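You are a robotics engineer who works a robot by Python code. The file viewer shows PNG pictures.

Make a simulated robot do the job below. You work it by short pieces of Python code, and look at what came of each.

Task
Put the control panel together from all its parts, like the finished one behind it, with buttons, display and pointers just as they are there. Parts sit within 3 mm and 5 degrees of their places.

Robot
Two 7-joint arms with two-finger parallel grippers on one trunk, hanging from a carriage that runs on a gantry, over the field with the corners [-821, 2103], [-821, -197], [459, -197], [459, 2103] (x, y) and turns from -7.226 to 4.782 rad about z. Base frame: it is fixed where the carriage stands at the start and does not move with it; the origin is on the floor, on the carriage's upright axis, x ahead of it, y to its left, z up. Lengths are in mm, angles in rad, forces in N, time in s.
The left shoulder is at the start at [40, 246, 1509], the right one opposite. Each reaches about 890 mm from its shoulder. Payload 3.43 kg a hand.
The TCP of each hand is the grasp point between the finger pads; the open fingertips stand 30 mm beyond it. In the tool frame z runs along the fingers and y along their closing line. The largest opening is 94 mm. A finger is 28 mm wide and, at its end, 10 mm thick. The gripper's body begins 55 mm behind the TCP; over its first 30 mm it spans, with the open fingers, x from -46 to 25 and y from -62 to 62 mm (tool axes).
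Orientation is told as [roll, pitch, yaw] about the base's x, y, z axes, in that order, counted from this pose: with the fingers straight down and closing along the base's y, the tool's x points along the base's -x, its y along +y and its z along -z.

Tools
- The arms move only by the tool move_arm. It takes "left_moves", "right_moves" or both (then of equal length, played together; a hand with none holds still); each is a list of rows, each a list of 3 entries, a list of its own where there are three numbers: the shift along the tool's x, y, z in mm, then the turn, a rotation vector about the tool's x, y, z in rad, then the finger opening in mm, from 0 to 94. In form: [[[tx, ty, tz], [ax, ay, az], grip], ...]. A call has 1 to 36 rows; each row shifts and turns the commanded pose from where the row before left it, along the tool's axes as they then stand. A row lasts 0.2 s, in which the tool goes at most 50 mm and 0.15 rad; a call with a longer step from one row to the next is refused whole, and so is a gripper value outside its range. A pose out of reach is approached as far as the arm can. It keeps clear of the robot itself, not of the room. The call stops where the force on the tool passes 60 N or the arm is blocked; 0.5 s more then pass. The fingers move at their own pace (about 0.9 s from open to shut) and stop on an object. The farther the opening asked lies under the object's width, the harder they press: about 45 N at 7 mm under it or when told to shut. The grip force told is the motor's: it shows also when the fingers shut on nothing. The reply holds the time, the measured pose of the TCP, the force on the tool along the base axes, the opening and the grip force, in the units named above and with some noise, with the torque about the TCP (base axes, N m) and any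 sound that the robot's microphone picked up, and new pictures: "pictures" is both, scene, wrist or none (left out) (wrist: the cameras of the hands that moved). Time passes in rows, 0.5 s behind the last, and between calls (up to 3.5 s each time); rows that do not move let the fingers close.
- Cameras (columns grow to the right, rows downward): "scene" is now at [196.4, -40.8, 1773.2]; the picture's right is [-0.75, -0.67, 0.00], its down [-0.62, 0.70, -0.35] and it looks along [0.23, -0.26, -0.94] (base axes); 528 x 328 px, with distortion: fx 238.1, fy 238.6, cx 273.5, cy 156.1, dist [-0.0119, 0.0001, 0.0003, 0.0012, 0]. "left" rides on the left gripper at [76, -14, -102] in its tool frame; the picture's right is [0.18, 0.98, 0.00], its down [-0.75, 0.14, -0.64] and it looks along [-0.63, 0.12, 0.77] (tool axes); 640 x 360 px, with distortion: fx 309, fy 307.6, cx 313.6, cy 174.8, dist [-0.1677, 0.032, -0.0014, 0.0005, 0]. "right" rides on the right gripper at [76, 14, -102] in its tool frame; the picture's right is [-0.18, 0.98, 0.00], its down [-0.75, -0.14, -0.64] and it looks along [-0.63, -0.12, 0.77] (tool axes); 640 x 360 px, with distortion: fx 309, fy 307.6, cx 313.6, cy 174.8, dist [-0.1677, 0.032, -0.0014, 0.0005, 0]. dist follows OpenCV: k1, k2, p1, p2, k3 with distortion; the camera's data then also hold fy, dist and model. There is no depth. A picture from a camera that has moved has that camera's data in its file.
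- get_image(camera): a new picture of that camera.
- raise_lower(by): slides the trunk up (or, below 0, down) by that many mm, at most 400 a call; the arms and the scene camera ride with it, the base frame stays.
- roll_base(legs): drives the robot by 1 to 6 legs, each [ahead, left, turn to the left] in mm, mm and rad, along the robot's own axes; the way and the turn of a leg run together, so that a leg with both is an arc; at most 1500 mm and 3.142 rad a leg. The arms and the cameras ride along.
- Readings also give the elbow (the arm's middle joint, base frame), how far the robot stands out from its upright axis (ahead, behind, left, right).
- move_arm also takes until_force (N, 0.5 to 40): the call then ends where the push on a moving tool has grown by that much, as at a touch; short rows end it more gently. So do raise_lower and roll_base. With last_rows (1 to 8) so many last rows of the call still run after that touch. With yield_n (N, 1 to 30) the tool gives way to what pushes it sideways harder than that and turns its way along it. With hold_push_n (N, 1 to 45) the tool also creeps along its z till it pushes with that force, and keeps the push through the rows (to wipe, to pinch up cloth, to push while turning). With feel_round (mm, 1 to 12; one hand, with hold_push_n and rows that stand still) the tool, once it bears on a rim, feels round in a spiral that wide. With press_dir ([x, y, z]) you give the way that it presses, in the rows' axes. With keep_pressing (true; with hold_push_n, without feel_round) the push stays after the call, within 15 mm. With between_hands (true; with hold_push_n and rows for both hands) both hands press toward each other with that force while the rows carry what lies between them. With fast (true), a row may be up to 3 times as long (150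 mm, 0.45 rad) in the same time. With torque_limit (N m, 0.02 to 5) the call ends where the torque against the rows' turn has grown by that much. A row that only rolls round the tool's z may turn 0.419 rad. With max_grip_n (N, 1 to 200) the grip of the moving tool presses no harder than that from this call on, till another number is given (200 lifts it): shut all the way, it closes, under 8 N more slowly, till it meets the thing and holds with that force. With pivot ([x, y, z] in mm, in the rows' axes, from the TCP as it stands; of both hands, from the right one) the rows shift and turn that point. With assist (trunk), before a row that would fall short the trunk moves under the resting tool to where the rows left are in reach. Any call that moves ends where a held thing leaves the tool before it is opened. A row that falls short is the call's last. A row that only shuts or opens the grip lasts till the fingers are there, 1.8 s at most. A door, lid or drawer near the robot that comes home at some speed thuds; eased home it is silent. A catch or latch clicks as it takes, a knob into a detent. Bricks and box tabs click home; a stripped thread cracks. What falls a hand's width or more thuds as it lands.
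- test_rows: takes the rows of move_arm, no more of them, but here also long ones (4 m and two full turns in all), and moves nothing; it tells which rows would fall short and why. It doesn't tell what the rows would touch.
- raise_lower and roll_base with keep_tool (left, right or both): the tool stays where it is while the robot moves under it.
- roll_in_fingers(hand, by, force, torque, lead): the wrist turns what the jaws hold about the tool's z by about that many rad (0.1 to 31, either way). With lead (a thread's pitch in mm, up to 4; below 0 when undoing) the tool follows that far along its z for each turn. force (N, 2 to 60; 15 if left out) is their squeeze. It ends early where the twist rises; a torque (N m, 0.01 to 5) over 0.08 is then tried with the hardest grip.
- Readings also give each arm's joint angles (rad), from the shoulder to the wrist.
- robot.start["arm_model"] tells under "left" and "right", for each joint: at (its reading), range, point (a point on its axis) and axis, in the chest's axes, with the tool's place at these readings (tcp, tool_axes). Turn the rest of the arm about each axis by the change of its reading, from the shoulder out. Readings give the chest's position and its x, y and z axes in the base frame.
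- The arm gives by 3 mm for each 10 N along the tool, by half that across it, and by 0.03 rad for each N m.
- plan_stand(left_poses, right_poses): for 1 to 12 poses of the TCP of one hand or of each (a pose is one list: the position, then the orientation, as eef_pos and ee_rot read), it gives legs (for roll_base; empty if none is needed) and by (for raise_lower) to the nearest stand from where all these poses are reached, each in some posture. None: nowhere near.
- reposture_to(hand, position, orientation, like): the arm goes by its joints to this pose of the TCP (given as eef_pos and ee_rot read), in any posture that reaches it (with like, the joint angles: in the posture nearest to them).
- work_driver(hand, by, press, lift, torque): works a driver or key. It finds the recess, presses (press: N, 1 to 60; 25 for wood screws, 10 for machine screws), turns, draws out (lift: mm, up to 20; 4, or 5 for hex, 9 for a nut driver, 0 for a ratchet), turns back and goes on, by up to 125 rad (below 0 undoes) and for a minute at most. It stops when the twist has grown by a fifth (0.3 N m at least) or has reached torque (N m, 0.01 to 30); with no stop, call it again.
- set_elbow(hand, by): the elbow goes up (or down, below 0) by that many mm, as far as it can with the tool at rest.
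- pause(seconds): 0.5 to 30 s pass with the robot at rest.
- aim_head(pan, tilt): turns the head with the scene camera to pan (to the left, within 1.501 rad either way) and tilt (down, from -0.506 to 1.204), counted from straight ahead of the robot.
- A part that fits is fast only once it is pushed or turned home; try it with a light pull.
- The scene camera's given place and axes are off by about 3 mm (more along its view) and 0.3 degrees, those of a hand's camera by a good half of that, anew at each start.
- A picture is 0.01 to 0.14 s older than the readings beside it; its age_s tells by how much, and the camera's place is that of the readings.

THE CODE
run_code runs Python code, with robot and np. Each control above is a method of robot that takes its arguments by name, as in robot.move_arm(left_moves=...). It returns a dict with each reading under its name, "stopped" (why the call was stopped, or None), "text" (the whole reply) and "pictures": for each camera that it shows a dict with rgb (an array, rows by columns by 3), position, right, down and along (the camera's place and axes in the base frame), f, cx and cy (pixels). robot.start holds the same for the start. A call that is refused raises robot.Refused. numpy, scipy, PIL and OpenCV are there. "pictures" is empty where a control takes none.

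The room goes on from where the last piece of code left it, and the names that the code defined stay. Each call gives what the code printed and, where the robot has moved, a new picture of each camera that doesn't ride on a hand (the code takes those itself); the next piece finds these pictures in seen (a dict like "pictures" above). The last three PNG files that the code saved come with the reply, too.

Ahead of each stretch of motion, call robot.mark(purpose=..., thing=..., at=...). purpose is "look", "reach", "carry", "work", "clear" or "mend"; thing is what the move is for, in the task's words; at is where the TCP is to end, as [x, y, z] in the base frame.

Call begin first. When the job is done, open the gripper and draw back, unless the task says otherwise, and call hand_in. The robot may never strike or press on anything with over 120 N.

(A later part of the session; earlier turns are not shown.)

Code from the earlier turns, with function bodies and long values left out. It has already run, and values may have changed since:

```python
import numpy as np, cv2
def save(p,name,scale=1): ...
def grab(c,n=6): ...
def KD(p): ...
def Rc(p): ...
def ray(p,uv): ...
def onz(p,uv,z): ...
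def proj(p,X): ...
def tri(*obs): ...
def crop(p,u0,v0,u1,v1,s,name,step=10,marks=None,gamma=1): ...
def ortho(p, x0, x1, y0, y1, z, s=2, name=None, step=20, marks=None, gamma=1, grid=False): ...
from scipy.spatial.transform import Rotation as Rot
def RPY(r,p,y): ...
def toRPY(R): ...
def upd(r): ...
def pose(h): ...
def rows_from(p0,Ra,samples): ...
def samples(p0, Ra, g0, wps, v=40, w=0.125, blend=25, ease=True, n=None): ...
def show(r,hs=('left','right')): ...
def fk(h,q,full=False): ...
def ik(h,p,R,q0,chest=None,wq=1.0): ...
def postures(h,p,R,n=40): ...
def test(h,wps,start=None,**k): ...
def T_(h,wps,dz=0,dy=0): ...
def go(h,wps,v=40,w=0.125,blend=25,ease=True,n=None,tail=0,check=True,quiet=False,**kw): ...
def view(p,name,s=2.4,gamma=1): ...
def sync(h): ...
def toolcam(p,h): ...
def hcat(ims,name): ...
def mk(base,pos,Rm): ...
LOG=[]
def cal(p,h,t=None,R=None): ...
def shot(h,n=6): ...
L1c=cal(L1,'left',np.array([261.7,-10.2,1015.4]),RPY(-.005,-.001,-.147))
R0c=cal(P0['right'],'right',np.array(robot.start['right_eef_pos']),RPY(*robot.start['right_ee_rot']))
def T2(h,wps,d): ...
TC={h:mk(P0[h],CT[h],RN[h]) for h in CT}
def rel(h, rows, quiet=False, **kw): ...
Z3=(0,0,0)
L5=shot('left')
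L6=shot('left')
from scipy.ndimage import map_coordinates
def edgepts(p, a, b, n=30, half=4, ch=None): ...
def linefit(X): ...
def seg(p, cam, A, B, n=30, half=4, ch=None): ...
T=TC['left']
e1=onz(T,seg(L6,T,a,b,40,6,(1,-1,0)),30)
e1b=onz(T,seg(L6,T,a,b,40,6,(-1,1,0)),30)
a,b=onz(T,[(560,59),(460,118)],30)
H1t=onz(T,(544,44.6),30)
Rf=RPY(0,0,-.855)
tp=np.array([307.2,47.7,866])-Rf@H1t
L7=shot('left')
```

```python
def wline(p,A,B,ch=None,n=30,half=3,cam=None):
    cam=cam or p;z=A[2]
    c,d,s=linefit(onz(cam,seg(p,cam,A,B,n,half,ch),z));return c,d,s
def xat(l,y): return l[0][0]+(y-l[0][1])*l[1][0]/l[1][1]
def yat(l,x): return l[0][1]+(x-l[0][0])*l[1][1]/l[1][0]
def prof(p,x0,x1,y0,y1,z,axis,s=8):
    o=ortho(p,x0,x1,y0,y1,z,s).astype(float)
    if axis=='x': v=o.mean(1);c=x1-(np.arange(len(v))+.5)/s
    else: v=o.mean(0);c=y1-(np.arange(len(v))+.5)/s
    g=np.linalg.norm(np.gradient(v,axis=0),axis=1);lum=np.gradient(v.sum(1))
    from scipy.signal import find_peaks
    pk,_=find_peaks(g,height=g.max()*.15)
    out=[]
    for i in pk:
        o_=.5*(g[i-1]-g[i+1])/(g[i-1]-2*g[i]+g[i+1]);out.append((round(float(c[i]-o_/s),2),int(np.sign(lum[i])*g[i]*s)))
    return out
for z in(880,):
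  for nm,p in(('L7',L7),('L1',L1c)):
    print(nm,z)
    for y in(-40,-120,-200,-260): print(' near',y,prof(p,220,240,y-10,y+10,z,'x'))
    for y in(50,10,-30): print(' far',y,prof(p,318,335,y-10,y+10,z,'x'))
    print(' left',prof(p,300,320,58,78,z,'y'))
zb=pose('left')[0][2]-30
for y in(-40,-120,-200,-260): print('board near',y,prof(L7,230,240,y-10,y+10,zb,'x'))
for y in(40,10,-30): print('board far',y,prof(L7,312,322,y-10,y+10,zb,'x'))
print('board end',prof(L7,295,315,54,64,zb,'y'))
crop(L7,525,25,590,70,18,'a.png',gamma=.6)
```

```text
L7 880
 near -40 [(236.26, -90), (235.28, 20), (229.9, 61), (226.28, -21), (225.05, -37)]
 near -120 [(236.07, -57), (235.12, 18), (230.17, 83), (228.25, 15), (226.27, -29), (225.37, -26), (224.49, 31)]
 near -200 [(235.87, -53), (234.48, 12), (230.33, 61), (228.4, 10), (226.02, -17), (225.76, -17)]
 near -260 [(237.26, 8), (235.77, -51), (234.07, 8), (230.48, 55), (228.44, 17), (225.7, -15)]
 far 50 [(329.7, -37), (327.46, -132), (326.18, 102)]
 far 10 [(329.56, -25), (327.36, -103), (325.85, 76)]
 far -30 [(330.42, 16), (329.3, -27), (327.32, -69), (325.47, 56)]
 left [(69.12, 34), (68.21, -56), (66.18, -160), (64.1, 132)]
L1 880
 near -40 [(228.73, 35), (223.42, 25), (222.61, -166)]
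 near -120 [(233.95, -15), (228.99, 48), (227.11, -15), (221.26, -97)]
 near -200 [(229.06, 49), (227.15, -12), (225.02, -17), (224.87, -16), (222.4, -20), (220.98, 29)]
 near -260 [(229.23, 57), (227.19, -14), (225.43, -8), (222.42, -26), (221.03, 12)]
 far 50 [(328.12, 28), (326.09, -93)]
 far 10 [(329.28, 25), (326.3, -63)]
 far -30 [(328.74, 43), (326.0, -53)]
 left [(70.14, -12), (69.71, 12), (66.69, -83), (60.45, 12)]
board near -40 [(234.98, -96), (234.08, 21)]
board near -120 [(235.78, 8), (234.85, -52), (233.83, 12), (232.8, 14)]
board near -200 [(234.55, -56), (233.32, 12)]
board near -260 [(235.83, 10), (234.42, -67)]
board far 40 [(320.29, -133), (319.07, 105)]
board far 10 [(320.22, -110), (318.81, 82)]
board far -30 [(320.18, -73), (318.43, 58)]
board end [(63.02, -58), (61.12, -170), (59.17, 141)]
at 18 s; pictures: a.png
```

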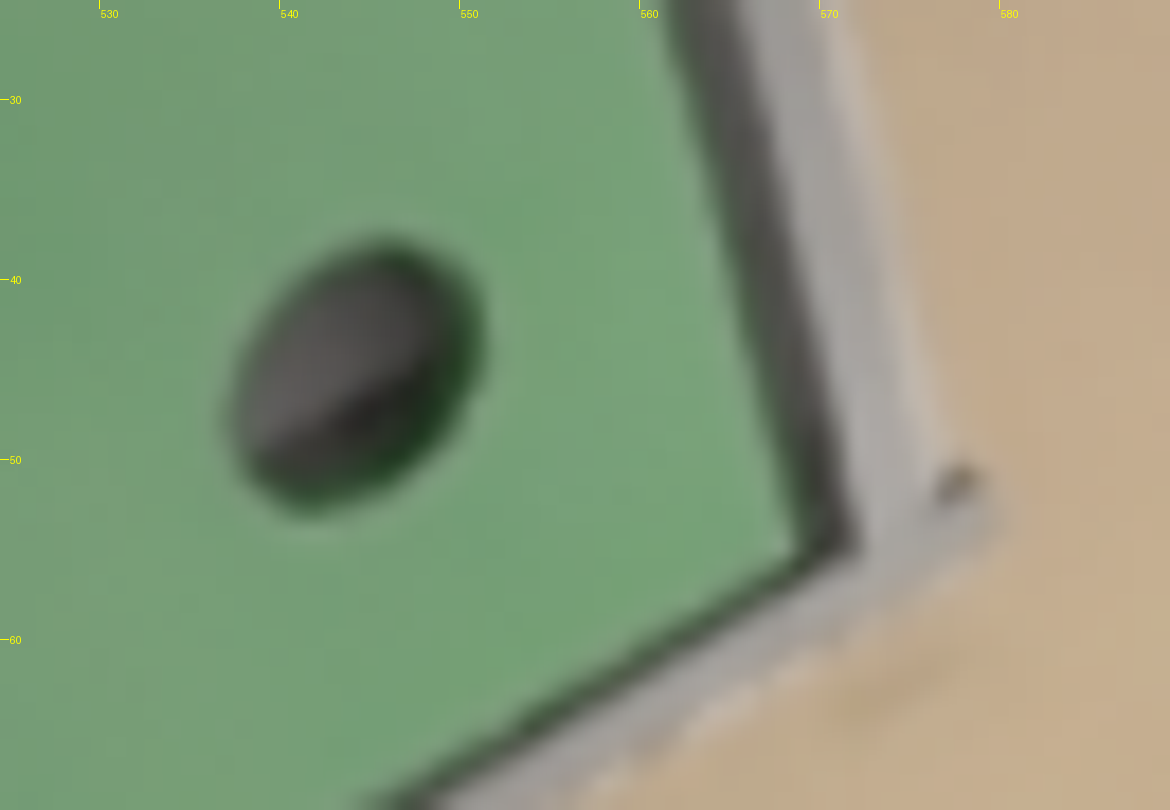

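```python
def wrel(h,steps,**kw):
    # steps: (base-frame shift, base-frame rotation vector, grip)
    R=pose(h)[1];rows=[]
    for d,w,g in steps:
        rows.append((R.T@np.array(d,float),R.T@np.array(w,float),g));R=Rot.from_rotvec(w).as_matrix()@R
    return rel(h,rows,**kw)
r=wrel('left',[((2.0,-2.1,-3),(0,0,.0052),0),((0,0,-4),Z3,0),((0,0,-3),Z3,0)]+[((0,0,-1.5),Z3,0)]*11,until_force=4)
L8=shot('left')
crop(L8,0,0,640,240,2,'a.png',step=40,gamma=.7)
crop(L8,525,25,590,70,18,'b.png',gamma=.6)
```

```text
t=20.8 stopped=stopped in row 12 (left hand): the force on the tool changed by as much as was asked; the commanded pose now lies on the row's line, as far along as the tool got
 left p=[278.4, -62.3, 898.7] rpy=[-0.002, 0.0, -0.849] F=[-1.1, 1.0, -1.8] M=[0.03, 0.06, 0.05] open=19.0 gf=45.2 q=[0.2, 0.1, -0.94, 1.39, -1.0, -1.31, 1.05]
 | left joints allow a turn about the tool's z of: [5.411, -3.84]
 | stopped in row 12 (left hand): the force on the tool changed by as much as was asked; the commanded pose now lies on the row's line, as far along as the tool got
at 21 s; pictures: scene, a.png, b.png
```

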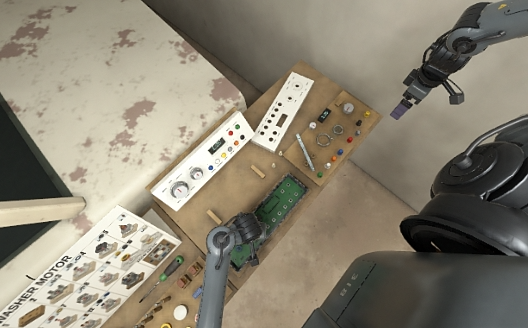

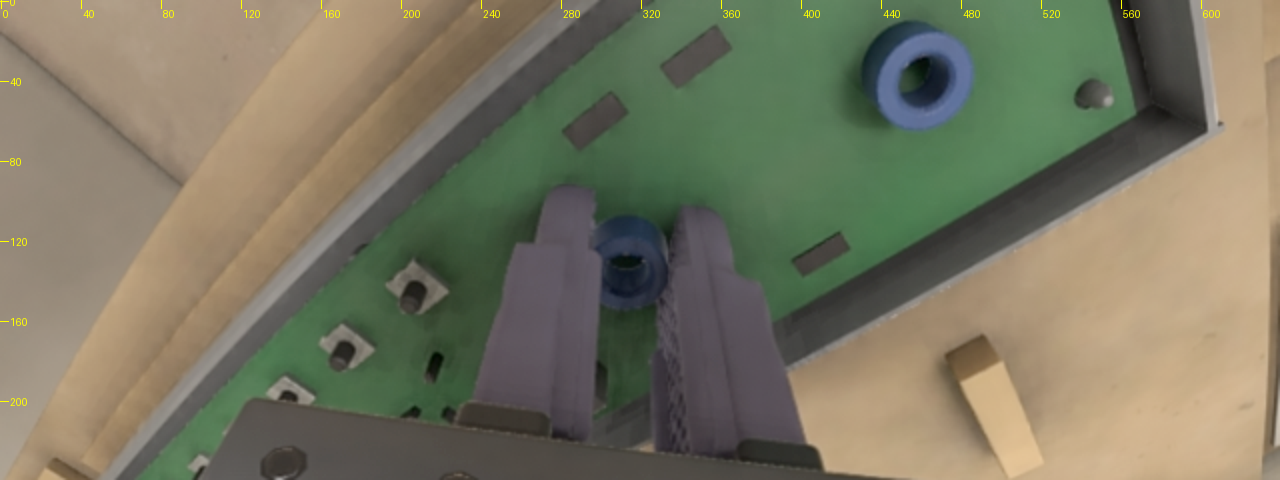

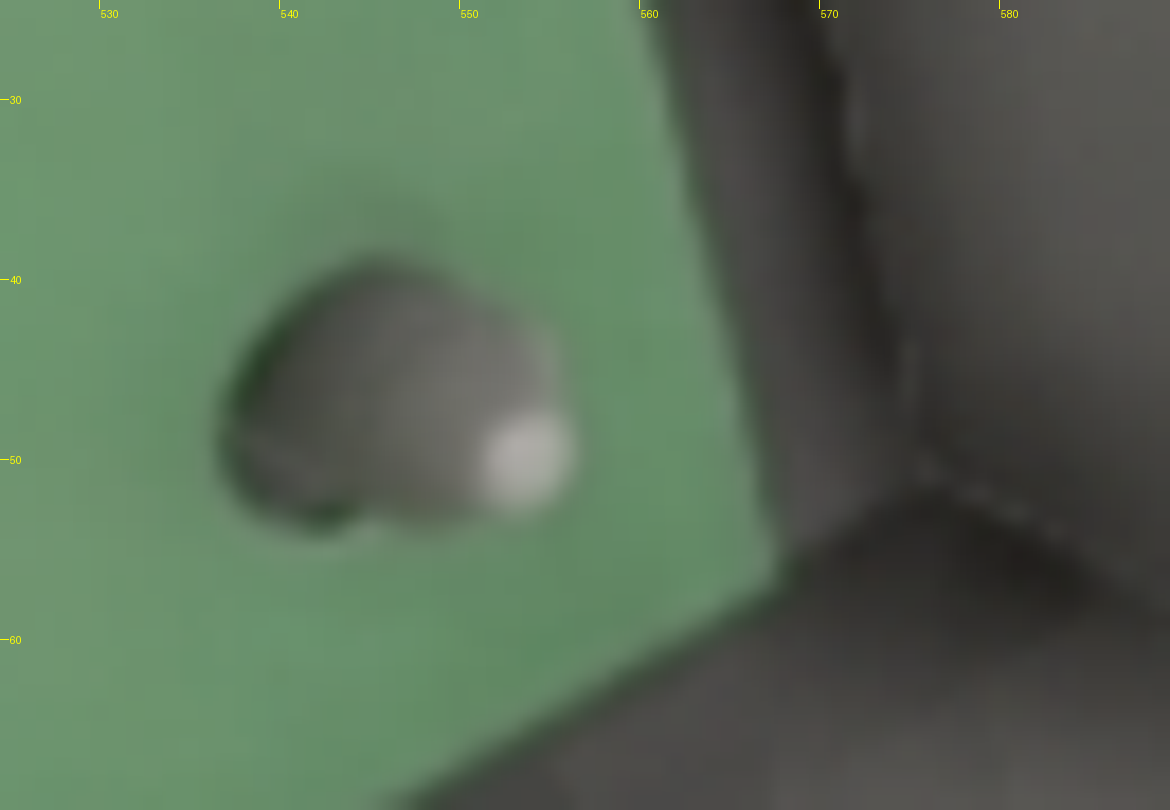

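```python
robot.mark(purpose='work',thing='circuit board',at=[278,-62,897])
r=rel('left',[(Z3,Z3,0)]*6,hold_push_n=20)
L9=shot('left')
crop(L9,525,25,590,70,18,'b.png',gamma=.6)
S2=grab('scene');crop(S2,220,160,320,280,9,'a.png',gamma=.7)
```

```text
t=22.4 stopped=None
 left p=[278.8, -61.5, 897.8] rpy=[-0.001, -0.001, -0.849] F=[-6.5, 6.3, 18.9] M=[0.09, 0.1, 0.15] open=19.0 gf=45.3 q=[0.2, 0.1, -0.94, 1.38, -0.99, -1.3, 1.05]
 | left joints allow a turn about the tool's z of: [5.411, -3.84]
at 22 s; pictures: scene, b.png, a.png
```

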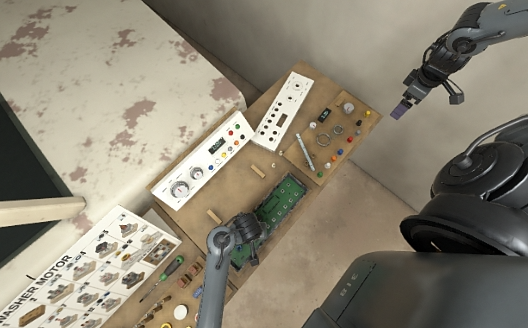

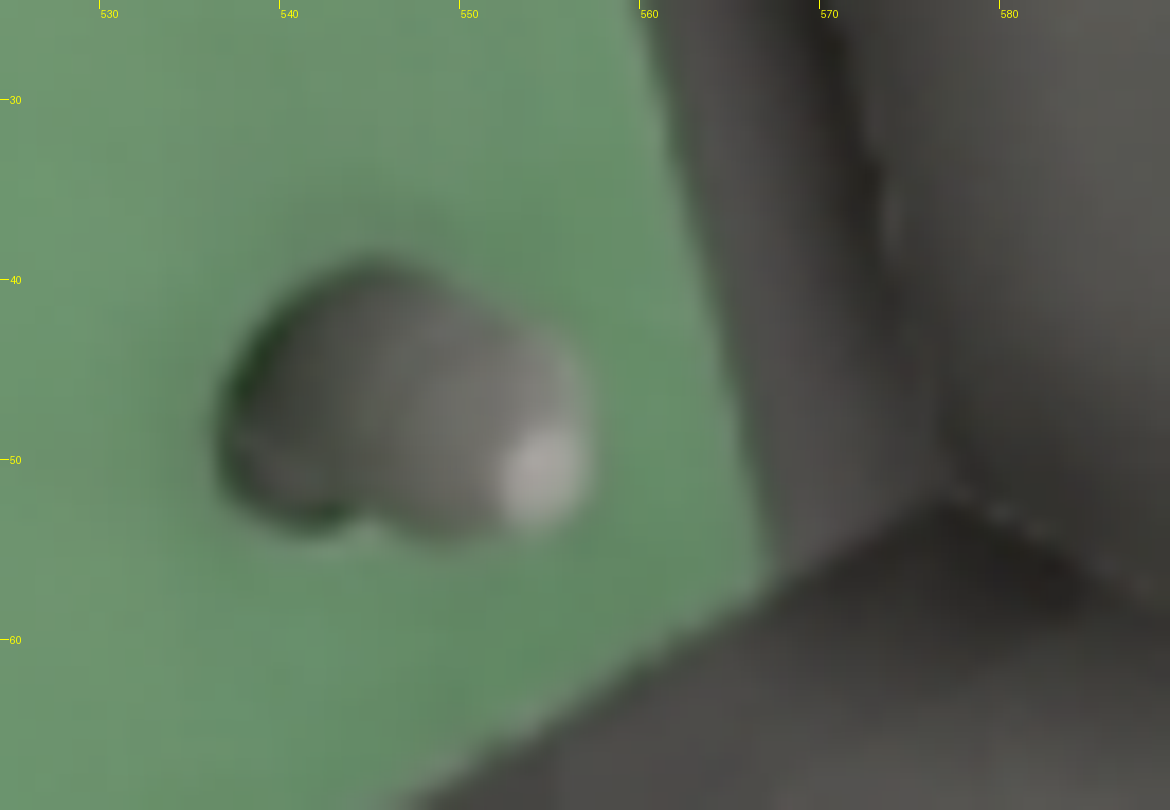

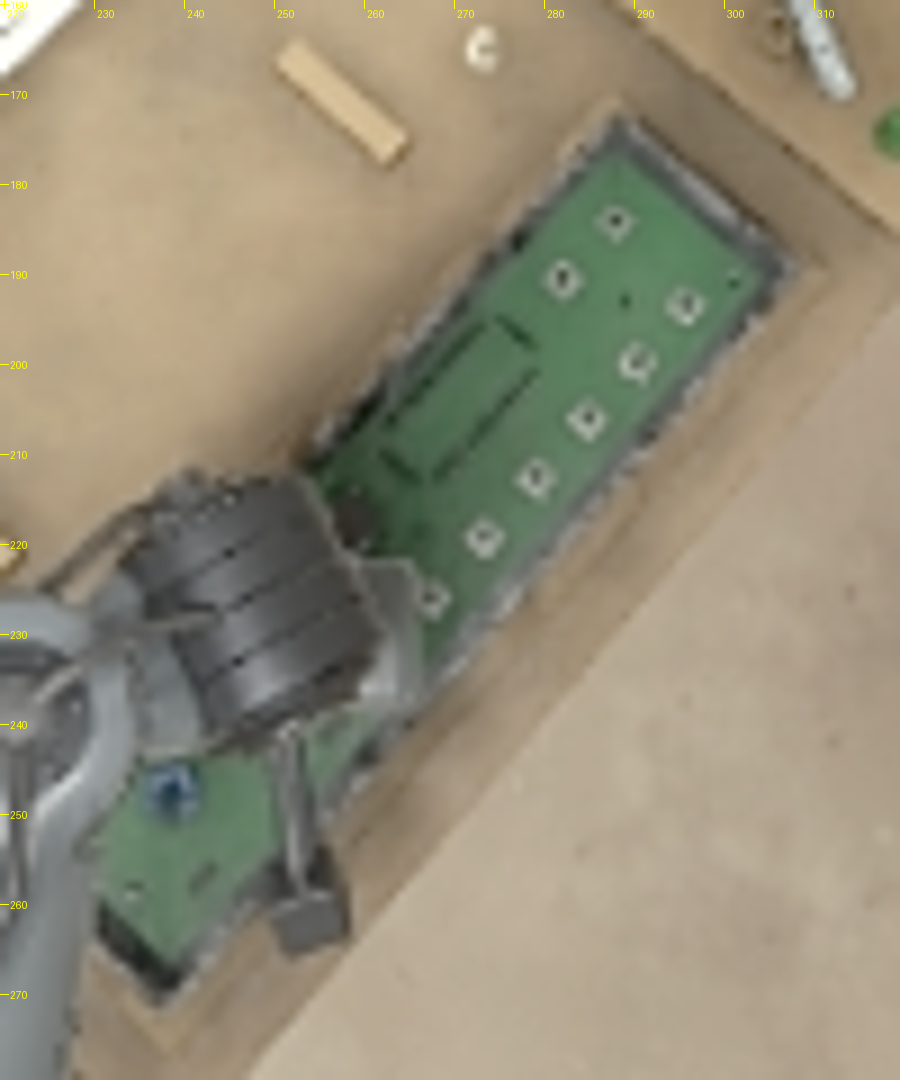

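```python
r=upd(robot.pause(seconds=0.5));show(r,('left',));sync('left')
La=shot('left')
```

```text
t=22.9 stopped=None
 left p=[278.8, -61.5, 897.8] rpy=[-0.001, 0.0, -0.849] F=[-6.4, 6.2, 20.0] M=[0.03, 0.04, 0.18] open=19.0 gf=44.3 q=[0.2, 0.1, -0.94, 1.38, -0.99, -1.3, 1.05]
at 23 s; pictures: scene
```

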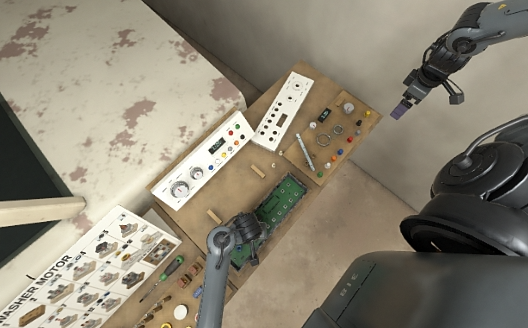

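```python
r=rel('left',[((0,0,-3),Z3,0),((0,0,-3),Z3,0),((0,0,-1.2),Z3,0),((0,0,-1),Z3,0),(Z3,Z3,0),(Z3,Z3,0)])
Lb=shot('left')
crop(Lb,525,25,590,70,18,'b.png',gamma=.6)
```

```text
t=24.1 stopped=None
 left p=[278.9, -61.1, 899.9] rpy=[0.0, 0.006, -0.849] F=[-0.3, 0.9, -1.7] M=[0.08, 0.04, 0.14] open=19.0 gf=44.8 q=[0.2, 0.1, -0.93, 1.39, -1.0, -1.31, 1.05]
 | left joints allow a turn about the tool's z of: [5.411, -3.84]
at 24 s; pictures: scene, b.png
```

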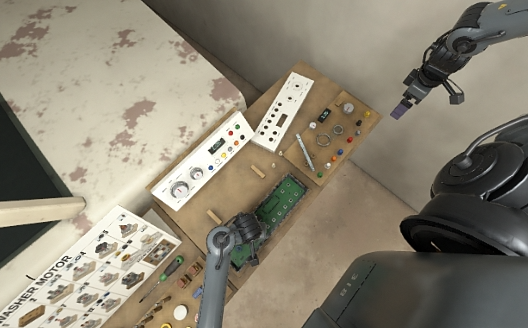

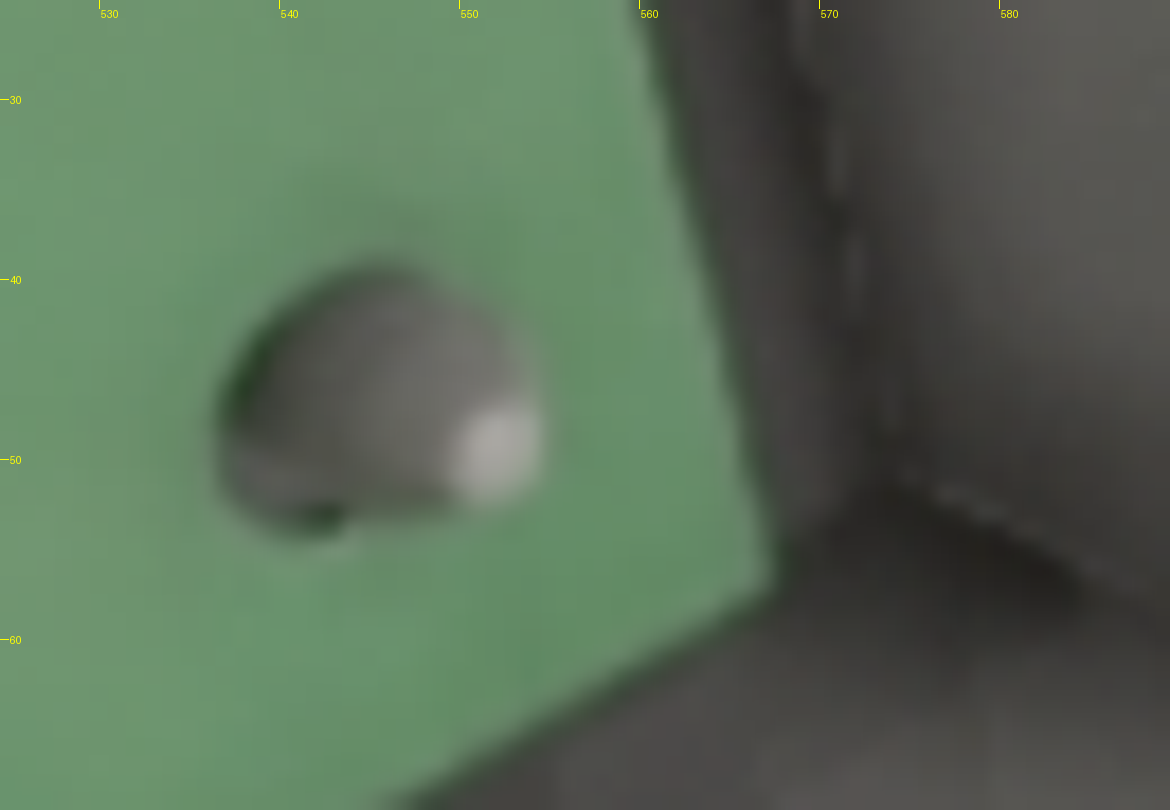

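```python
r=rel('left',[((0,0,1.5),Z3,0),((0,0,1.2),Z3,0),(Z3,Z3,0)])
robot.mark(purpose='clear',thing='circuit board',at=[290,230,1060])
r=rel('left',[(Z3,Z3,30)])
Lc=shot('left')
Rp=Rot.from_rotvec([-.42,0,0]).as_matrix()@RPY(0,0,-1.7)
p=pose('left')[0]
r=go('left',[(p+[0,0,30],None,30),((283,20,985),RPY(0,0,-1.05),94),((290,230,1060),Rp,94)],blend=15,tail=1)
Ld=shot('left');S3=grab('scene');Rd=shot('right')
crop(Ld,0,0,640,240,2,'a.png',step=40,gamma=.7)
crop(Rd,500,0,640,120,8,'b.png',gamma=.7)
```

```text
t=24.8 stopped=None
 left p=[278.5, -62.4, 898.2] rpy=[0.0, 0.006, -0.849] F=[-2.9, 1.2, -0.3] M=[0.11, 0.04, 0.12] open=19.0 gf=45.0 q=[0.2, 0.1, -0.94, 1.38, -0.99, -1.31, 1.05]
 | left joints allow a turn about the tool's z of: [5.411, -3.84]
t=25.8 stopped=None
 left p=[278.9, -63.4, 898.7] rpy=[0.0, 0.002, -0.852] F=[-1.0, -0.1, 0.7] M=[-0.01, 0.0, -0.01] open=29.8 gf=0.2 q=[0.2, 0.1, -0.94, 1.38, -0.99, -1.31, 1.05]
 | left joints allow a turn about the tool's z of: [5.411, -3.84]
t=29.9 stopped=None
 left p=[290.8, 229.4, 1059.1] rpy=[0.058, -0.414, -1.711] F=[-0.6, 0.3, 0.2] M=[-0.02, 0.0, -0.02] open=94.1 gf=0.0 q=[0.97, 1.32, -1.68, 2.13, -0.77, -0.14, 0.48]
 | left joints allow a turn about the tool's z of: [3.491, -2.443]
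 rows 13 err [ 0.8 -0.6 -0.9]
at 30 s; pictures: scene, a.png, b.png
```

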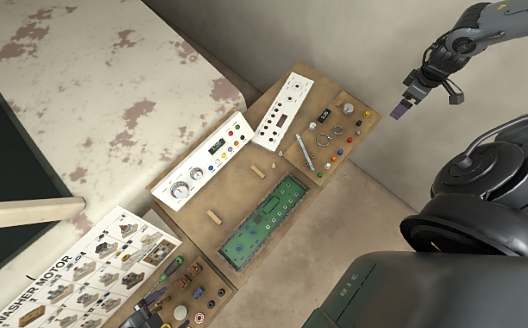

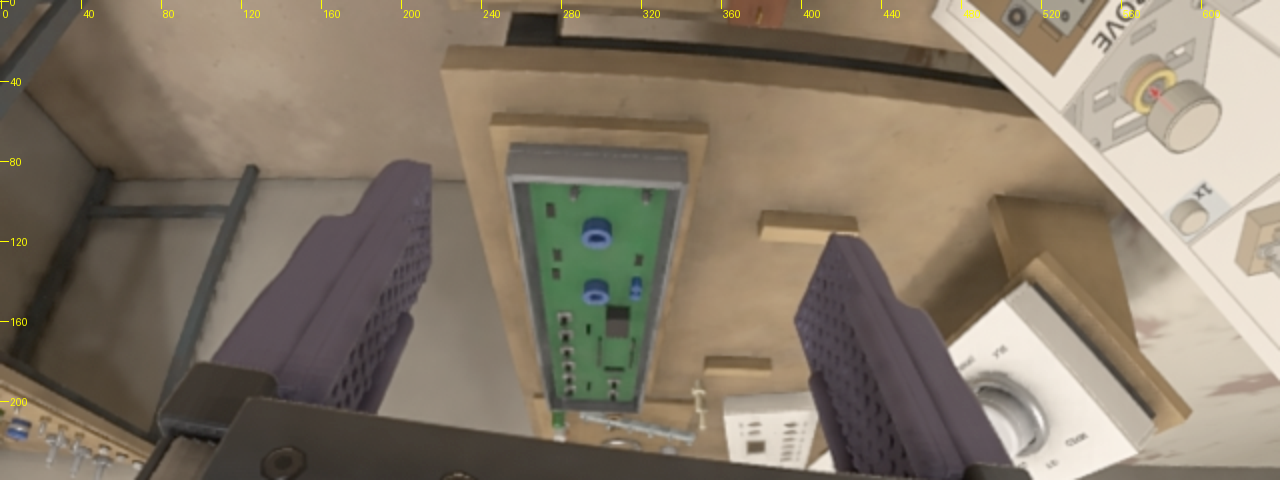

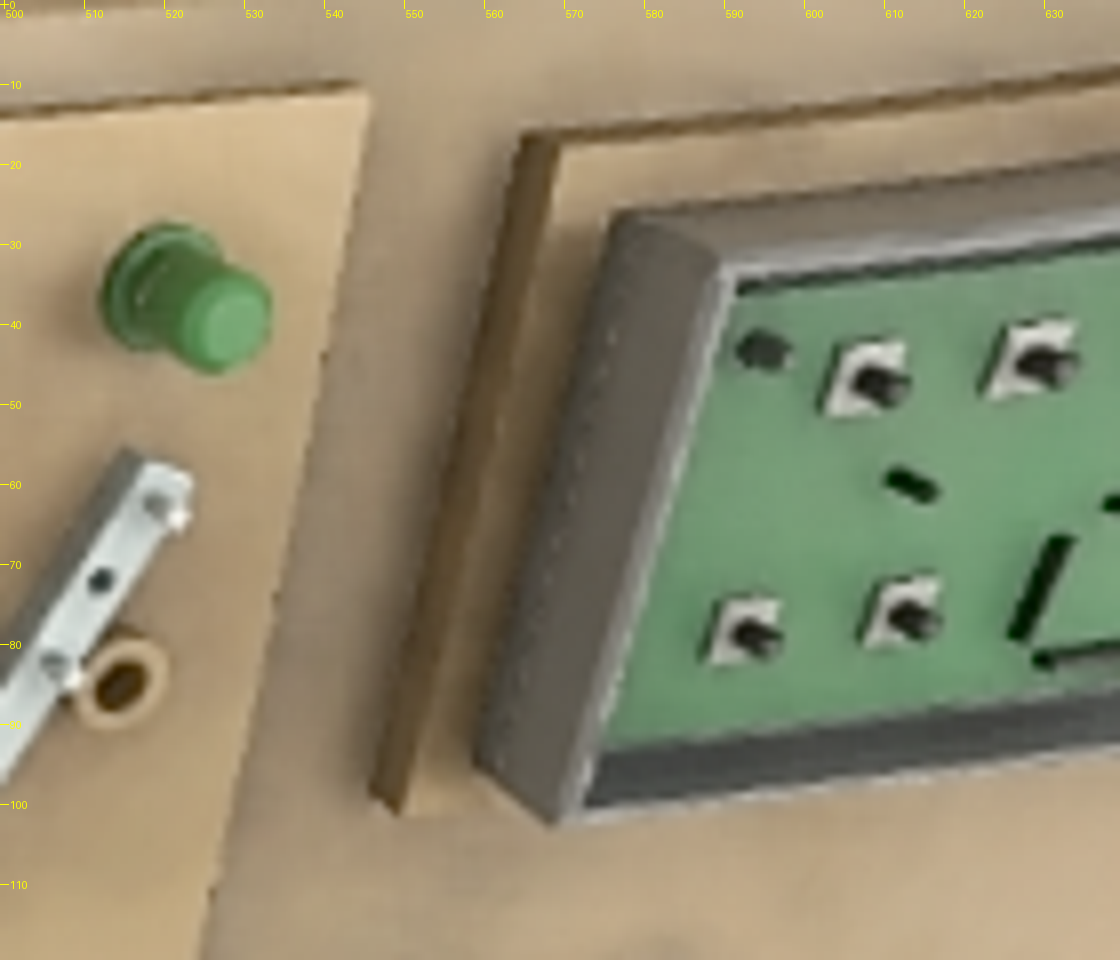

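```python
sync('right')
for dz in (0,50):
    print(dz,'A',T_('right',[((290,-405,960),-.5),((342,-435,880),-.5),((330,-400,940),-.8),((271,-188,930),-1.57),((271,-188,900),-1.57)],dz))
    print(dz,'B',T_('right',[((290,-405,960),-.5),((342,-435,880),-.5),((330,-400,940),0),((271,-188,930),1.57),((271,-188,900),1.57)],dz))
    print(dz,'C',T_('right',[((385,-620,940),1.57),((385,-620,880),1.57),((297,-176,930),1.57),((297,-176,900),1.57),((396,-300,920),0),((279,-61,930),0),((279,12,920),0)],dz))
ortho(S3,200,450,-520,90,868,2.6,'a.png',20,gamma=.7)
ortho(Rd,200,450,-800,-220,850,2.6,'b.png',20,gamma=.8)
```

```text
0 A every row is in reach
0 B every row is in reach
0 C every row is in reach
50 A right hand would fall short: row 4, 5 (row 4: joint 5, 7 at its end (1 is at the shoulder); short by 166.0 mm and 0.576 rad; another posture of the ar
50 B every row is in reach
50 C every row is in reach
at 30 s; pictures: scene, a.png, b.png
```

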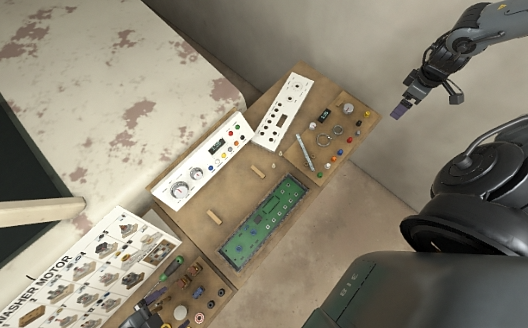

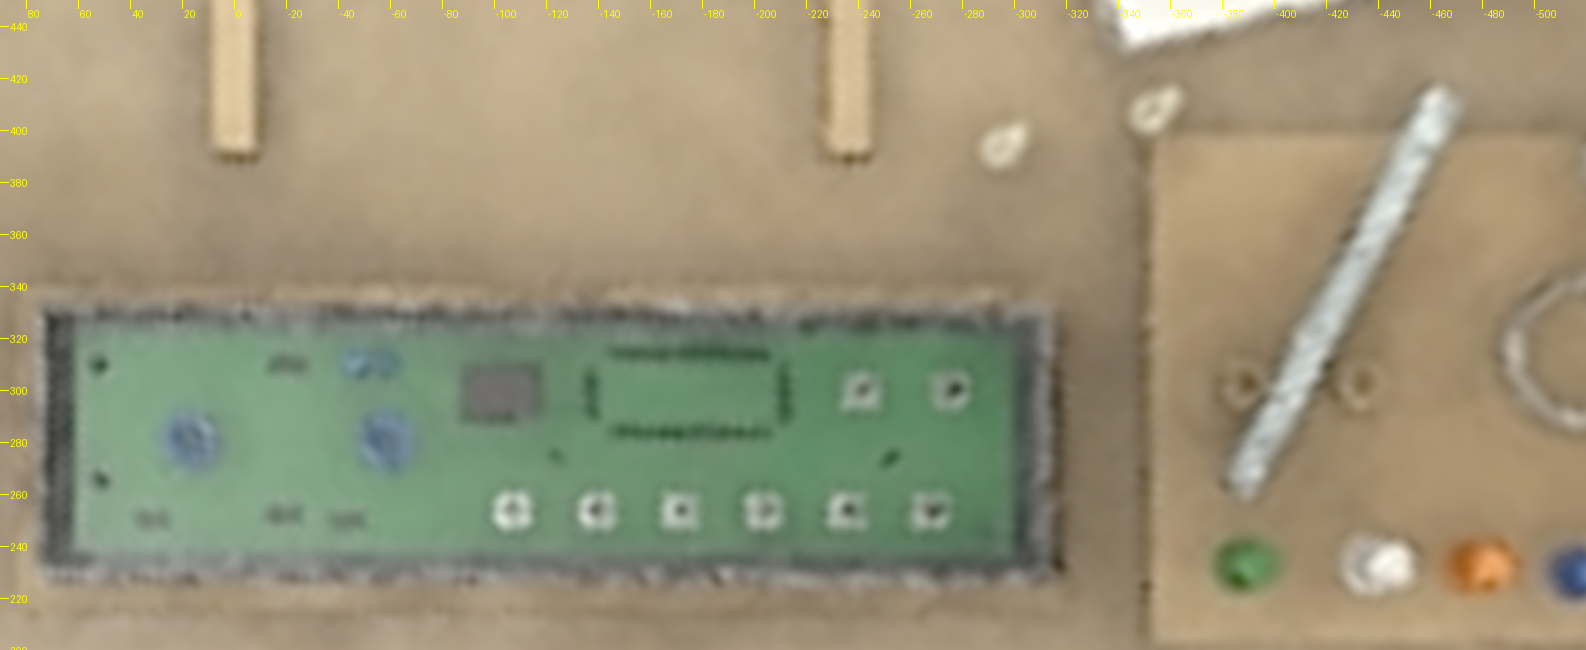

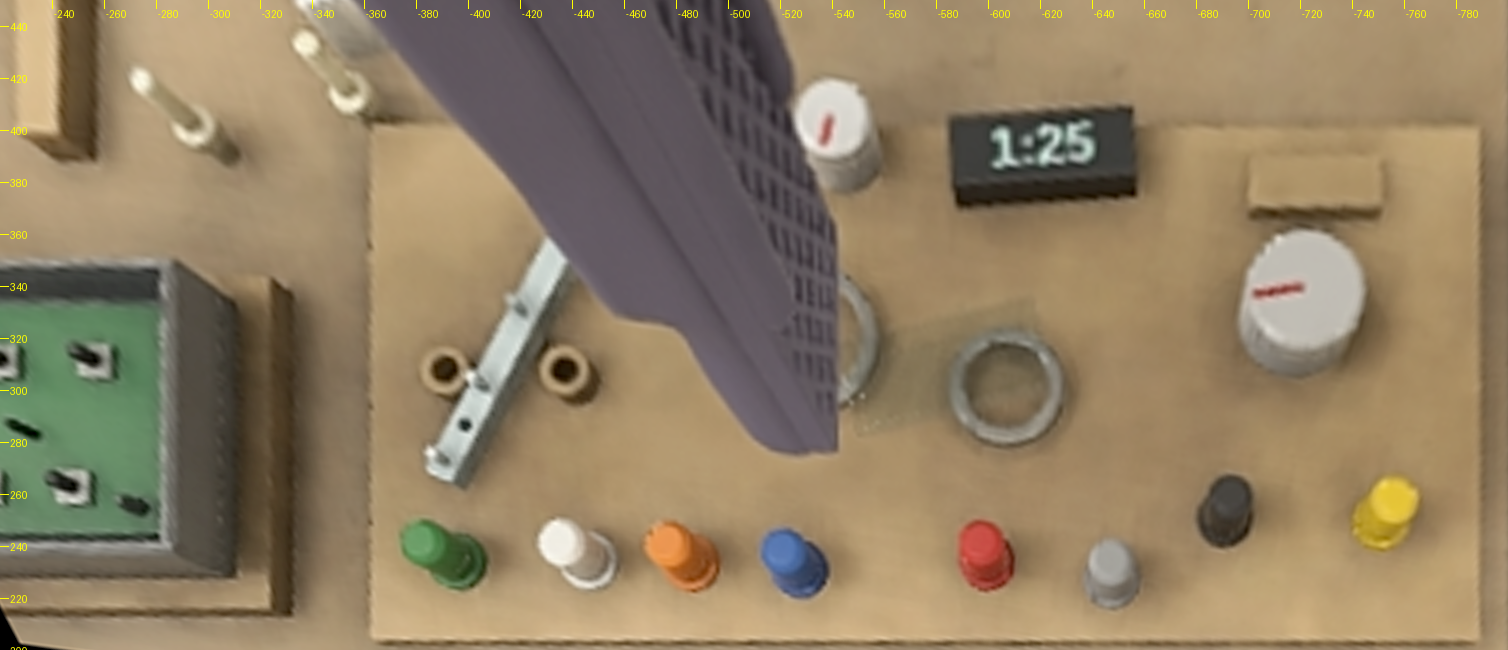

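```python
robot.mark(purpose='reach',thing='light guide',at=[340,-431,882])
r=go('right',[((300,-408,950),RPY(0,0,-.5),70)],tail=1)
R1=shot('right');Le=shot('left')
crop(R1,0,0,640,240,2,'a.png',step=40,gamma=.8)
ortho(R1,240,450,-560,-290,856,5,'b.png',20,gamma=.9)
```

```text
t=32.4 stopped=None
 right p=[298.1, -408.1, 948.2] rpy=[-0.001, -0.001, -0.498] F=[-0.2, -1.1, 0.2] M=[-0.02, -0.01, -0.02] open=69.9 gf=0.0 q=[0.33, 1.13, -1.04, 1.79, -0.98, -0.54, 2.42]
 | right joints allow a turn about the tool's z of: [0.698, -5.585]
 rows 12 err [-1.9 -0.1 -1.8]
at 32 s; pictures: scene, a.png, b.png
```

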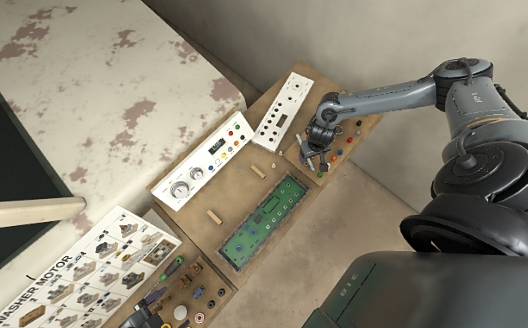

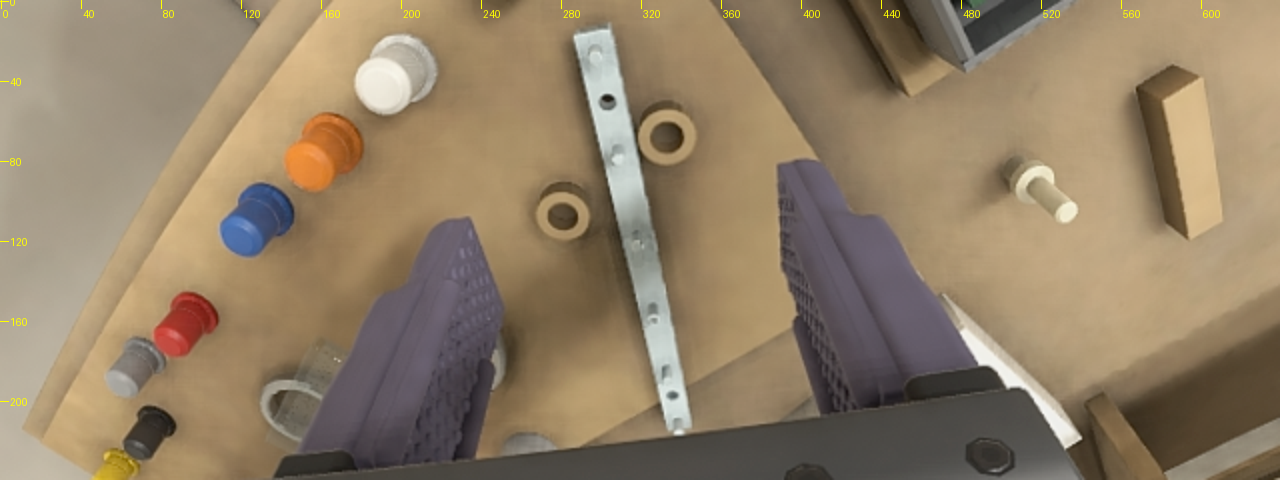

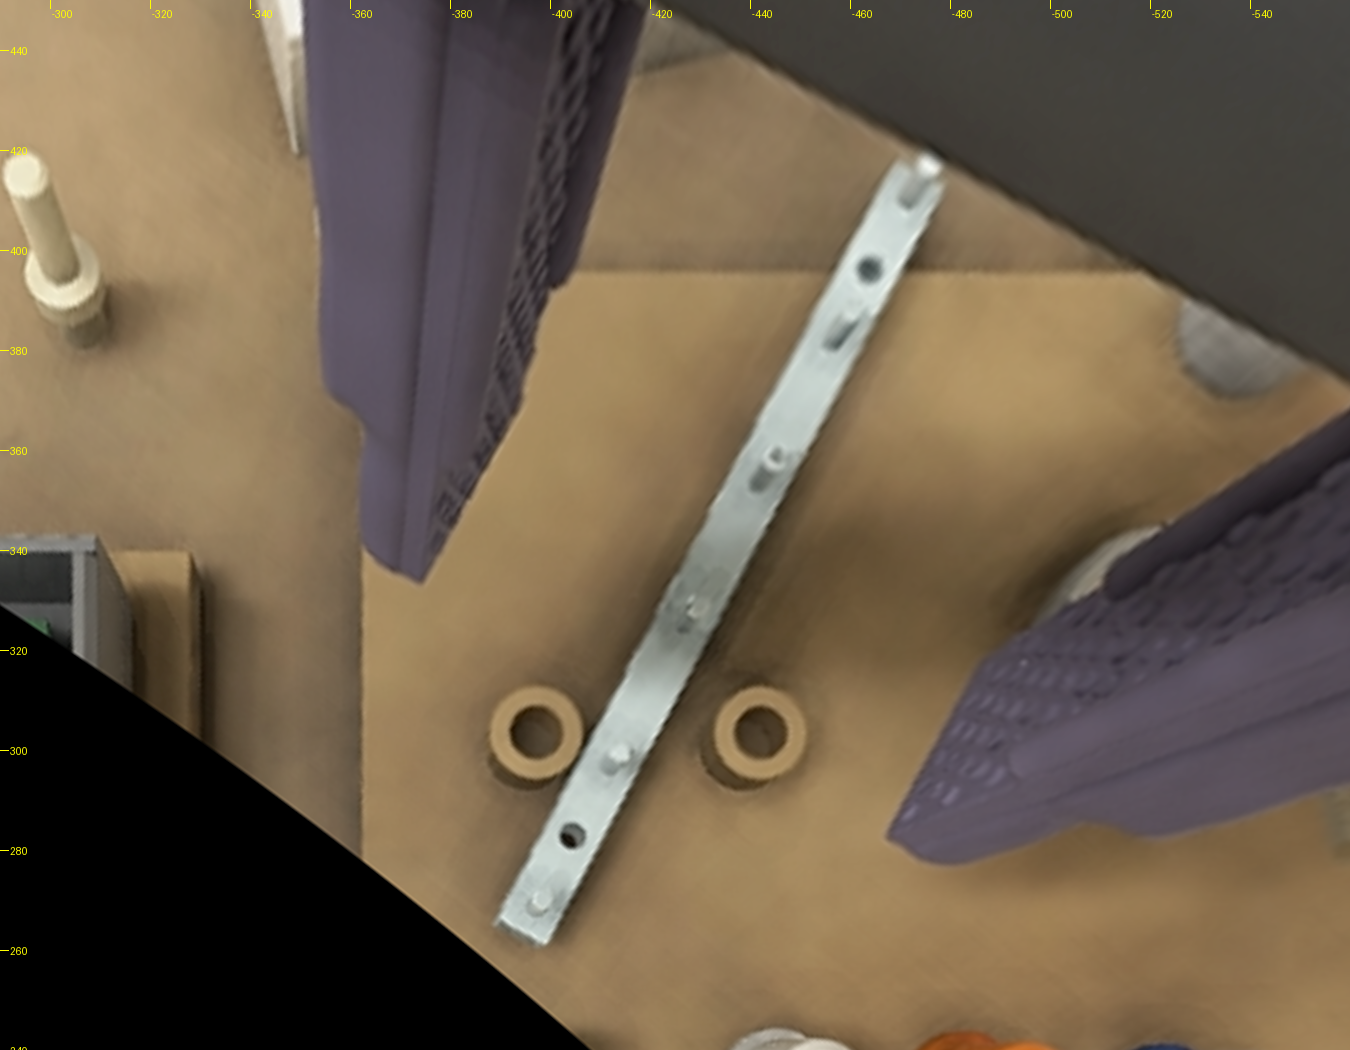

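```python
crop(R1,275,5,365,135,9,'a.png',gamma=1.2)
crop(R1,300,125,370,225,11,'b.png',gamma=1.2)
crop(R1,490,65,550,120,14,'c.png',gamma=1.2)
hcat(['a.png','b.png'],'a.png')
print('hole1',tri((R1,(303.3,50.3)),(Rd,(512,72)),(R0c,(488.3,75))))
print('tube',tri((R1,(333,68)),(Rd,(514.8,84.7))),tri((R1,(281,107.5)),(R0c,(461,91.5))))
print('shaft top',tri((R1,(532.5,105.5)),(R0c,(543.8,141.3))),tri((R1,(532.5,105.5)),(L1c,(58.3,172.5))))
print('white top',tri((R1,(190,43)),(R0c,(464.5,47))))
print('housing corner',tri((R1,(483,35.5)),(Rd,(568.7,102.7))))
print(LOG[-6:])
```

```text
hole1 (array([ 282.5, -404.2,  857.5]), [np.float64(0.5), np.float64(0.2), np.float64(0.3)])
tube (array([ 302.4, -396.7,  858.7]), [np.float64(0.1), np.float64(0.0)]) (array([ 303.3, -441.9,  856.1]), [np.float64(0.2), np.float64(0.1)])
shaft top (array([ 395.9, -302.5,  878. ]), [np.float64(1.6), np.float64(0.7)]) (array([ 396.4, -302. ,  875.2]), [np.float64(0.6), np.float64(0.4)])
white top (array([ 233.7, -448. ,  870.2]), [np.float64(0.7), np.float64(0.3)])
housing corner (array([ 329.2, -316. ,  881.8]), [np.float64(0.2), np.float64(0.1)])
[('left', array([  74.99298742,  -15.79049487, -101.4518709 ])), ('left', array([  75.05531704,  -14.63073001, -101.25009197])), ('left', array([  75.67297762,  -14.87543668, -100.47353802])), ('right', array([  76.59856167,   15.50146893, -101.46119855])), ('right', array([  75.65347229,   16.75957757, -102.29251532])), ('left', array([  75.54825859,  -14.84818603, -100.5264741 ]))]
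at 32 s; pictures: b.png, c.png, a.png
```

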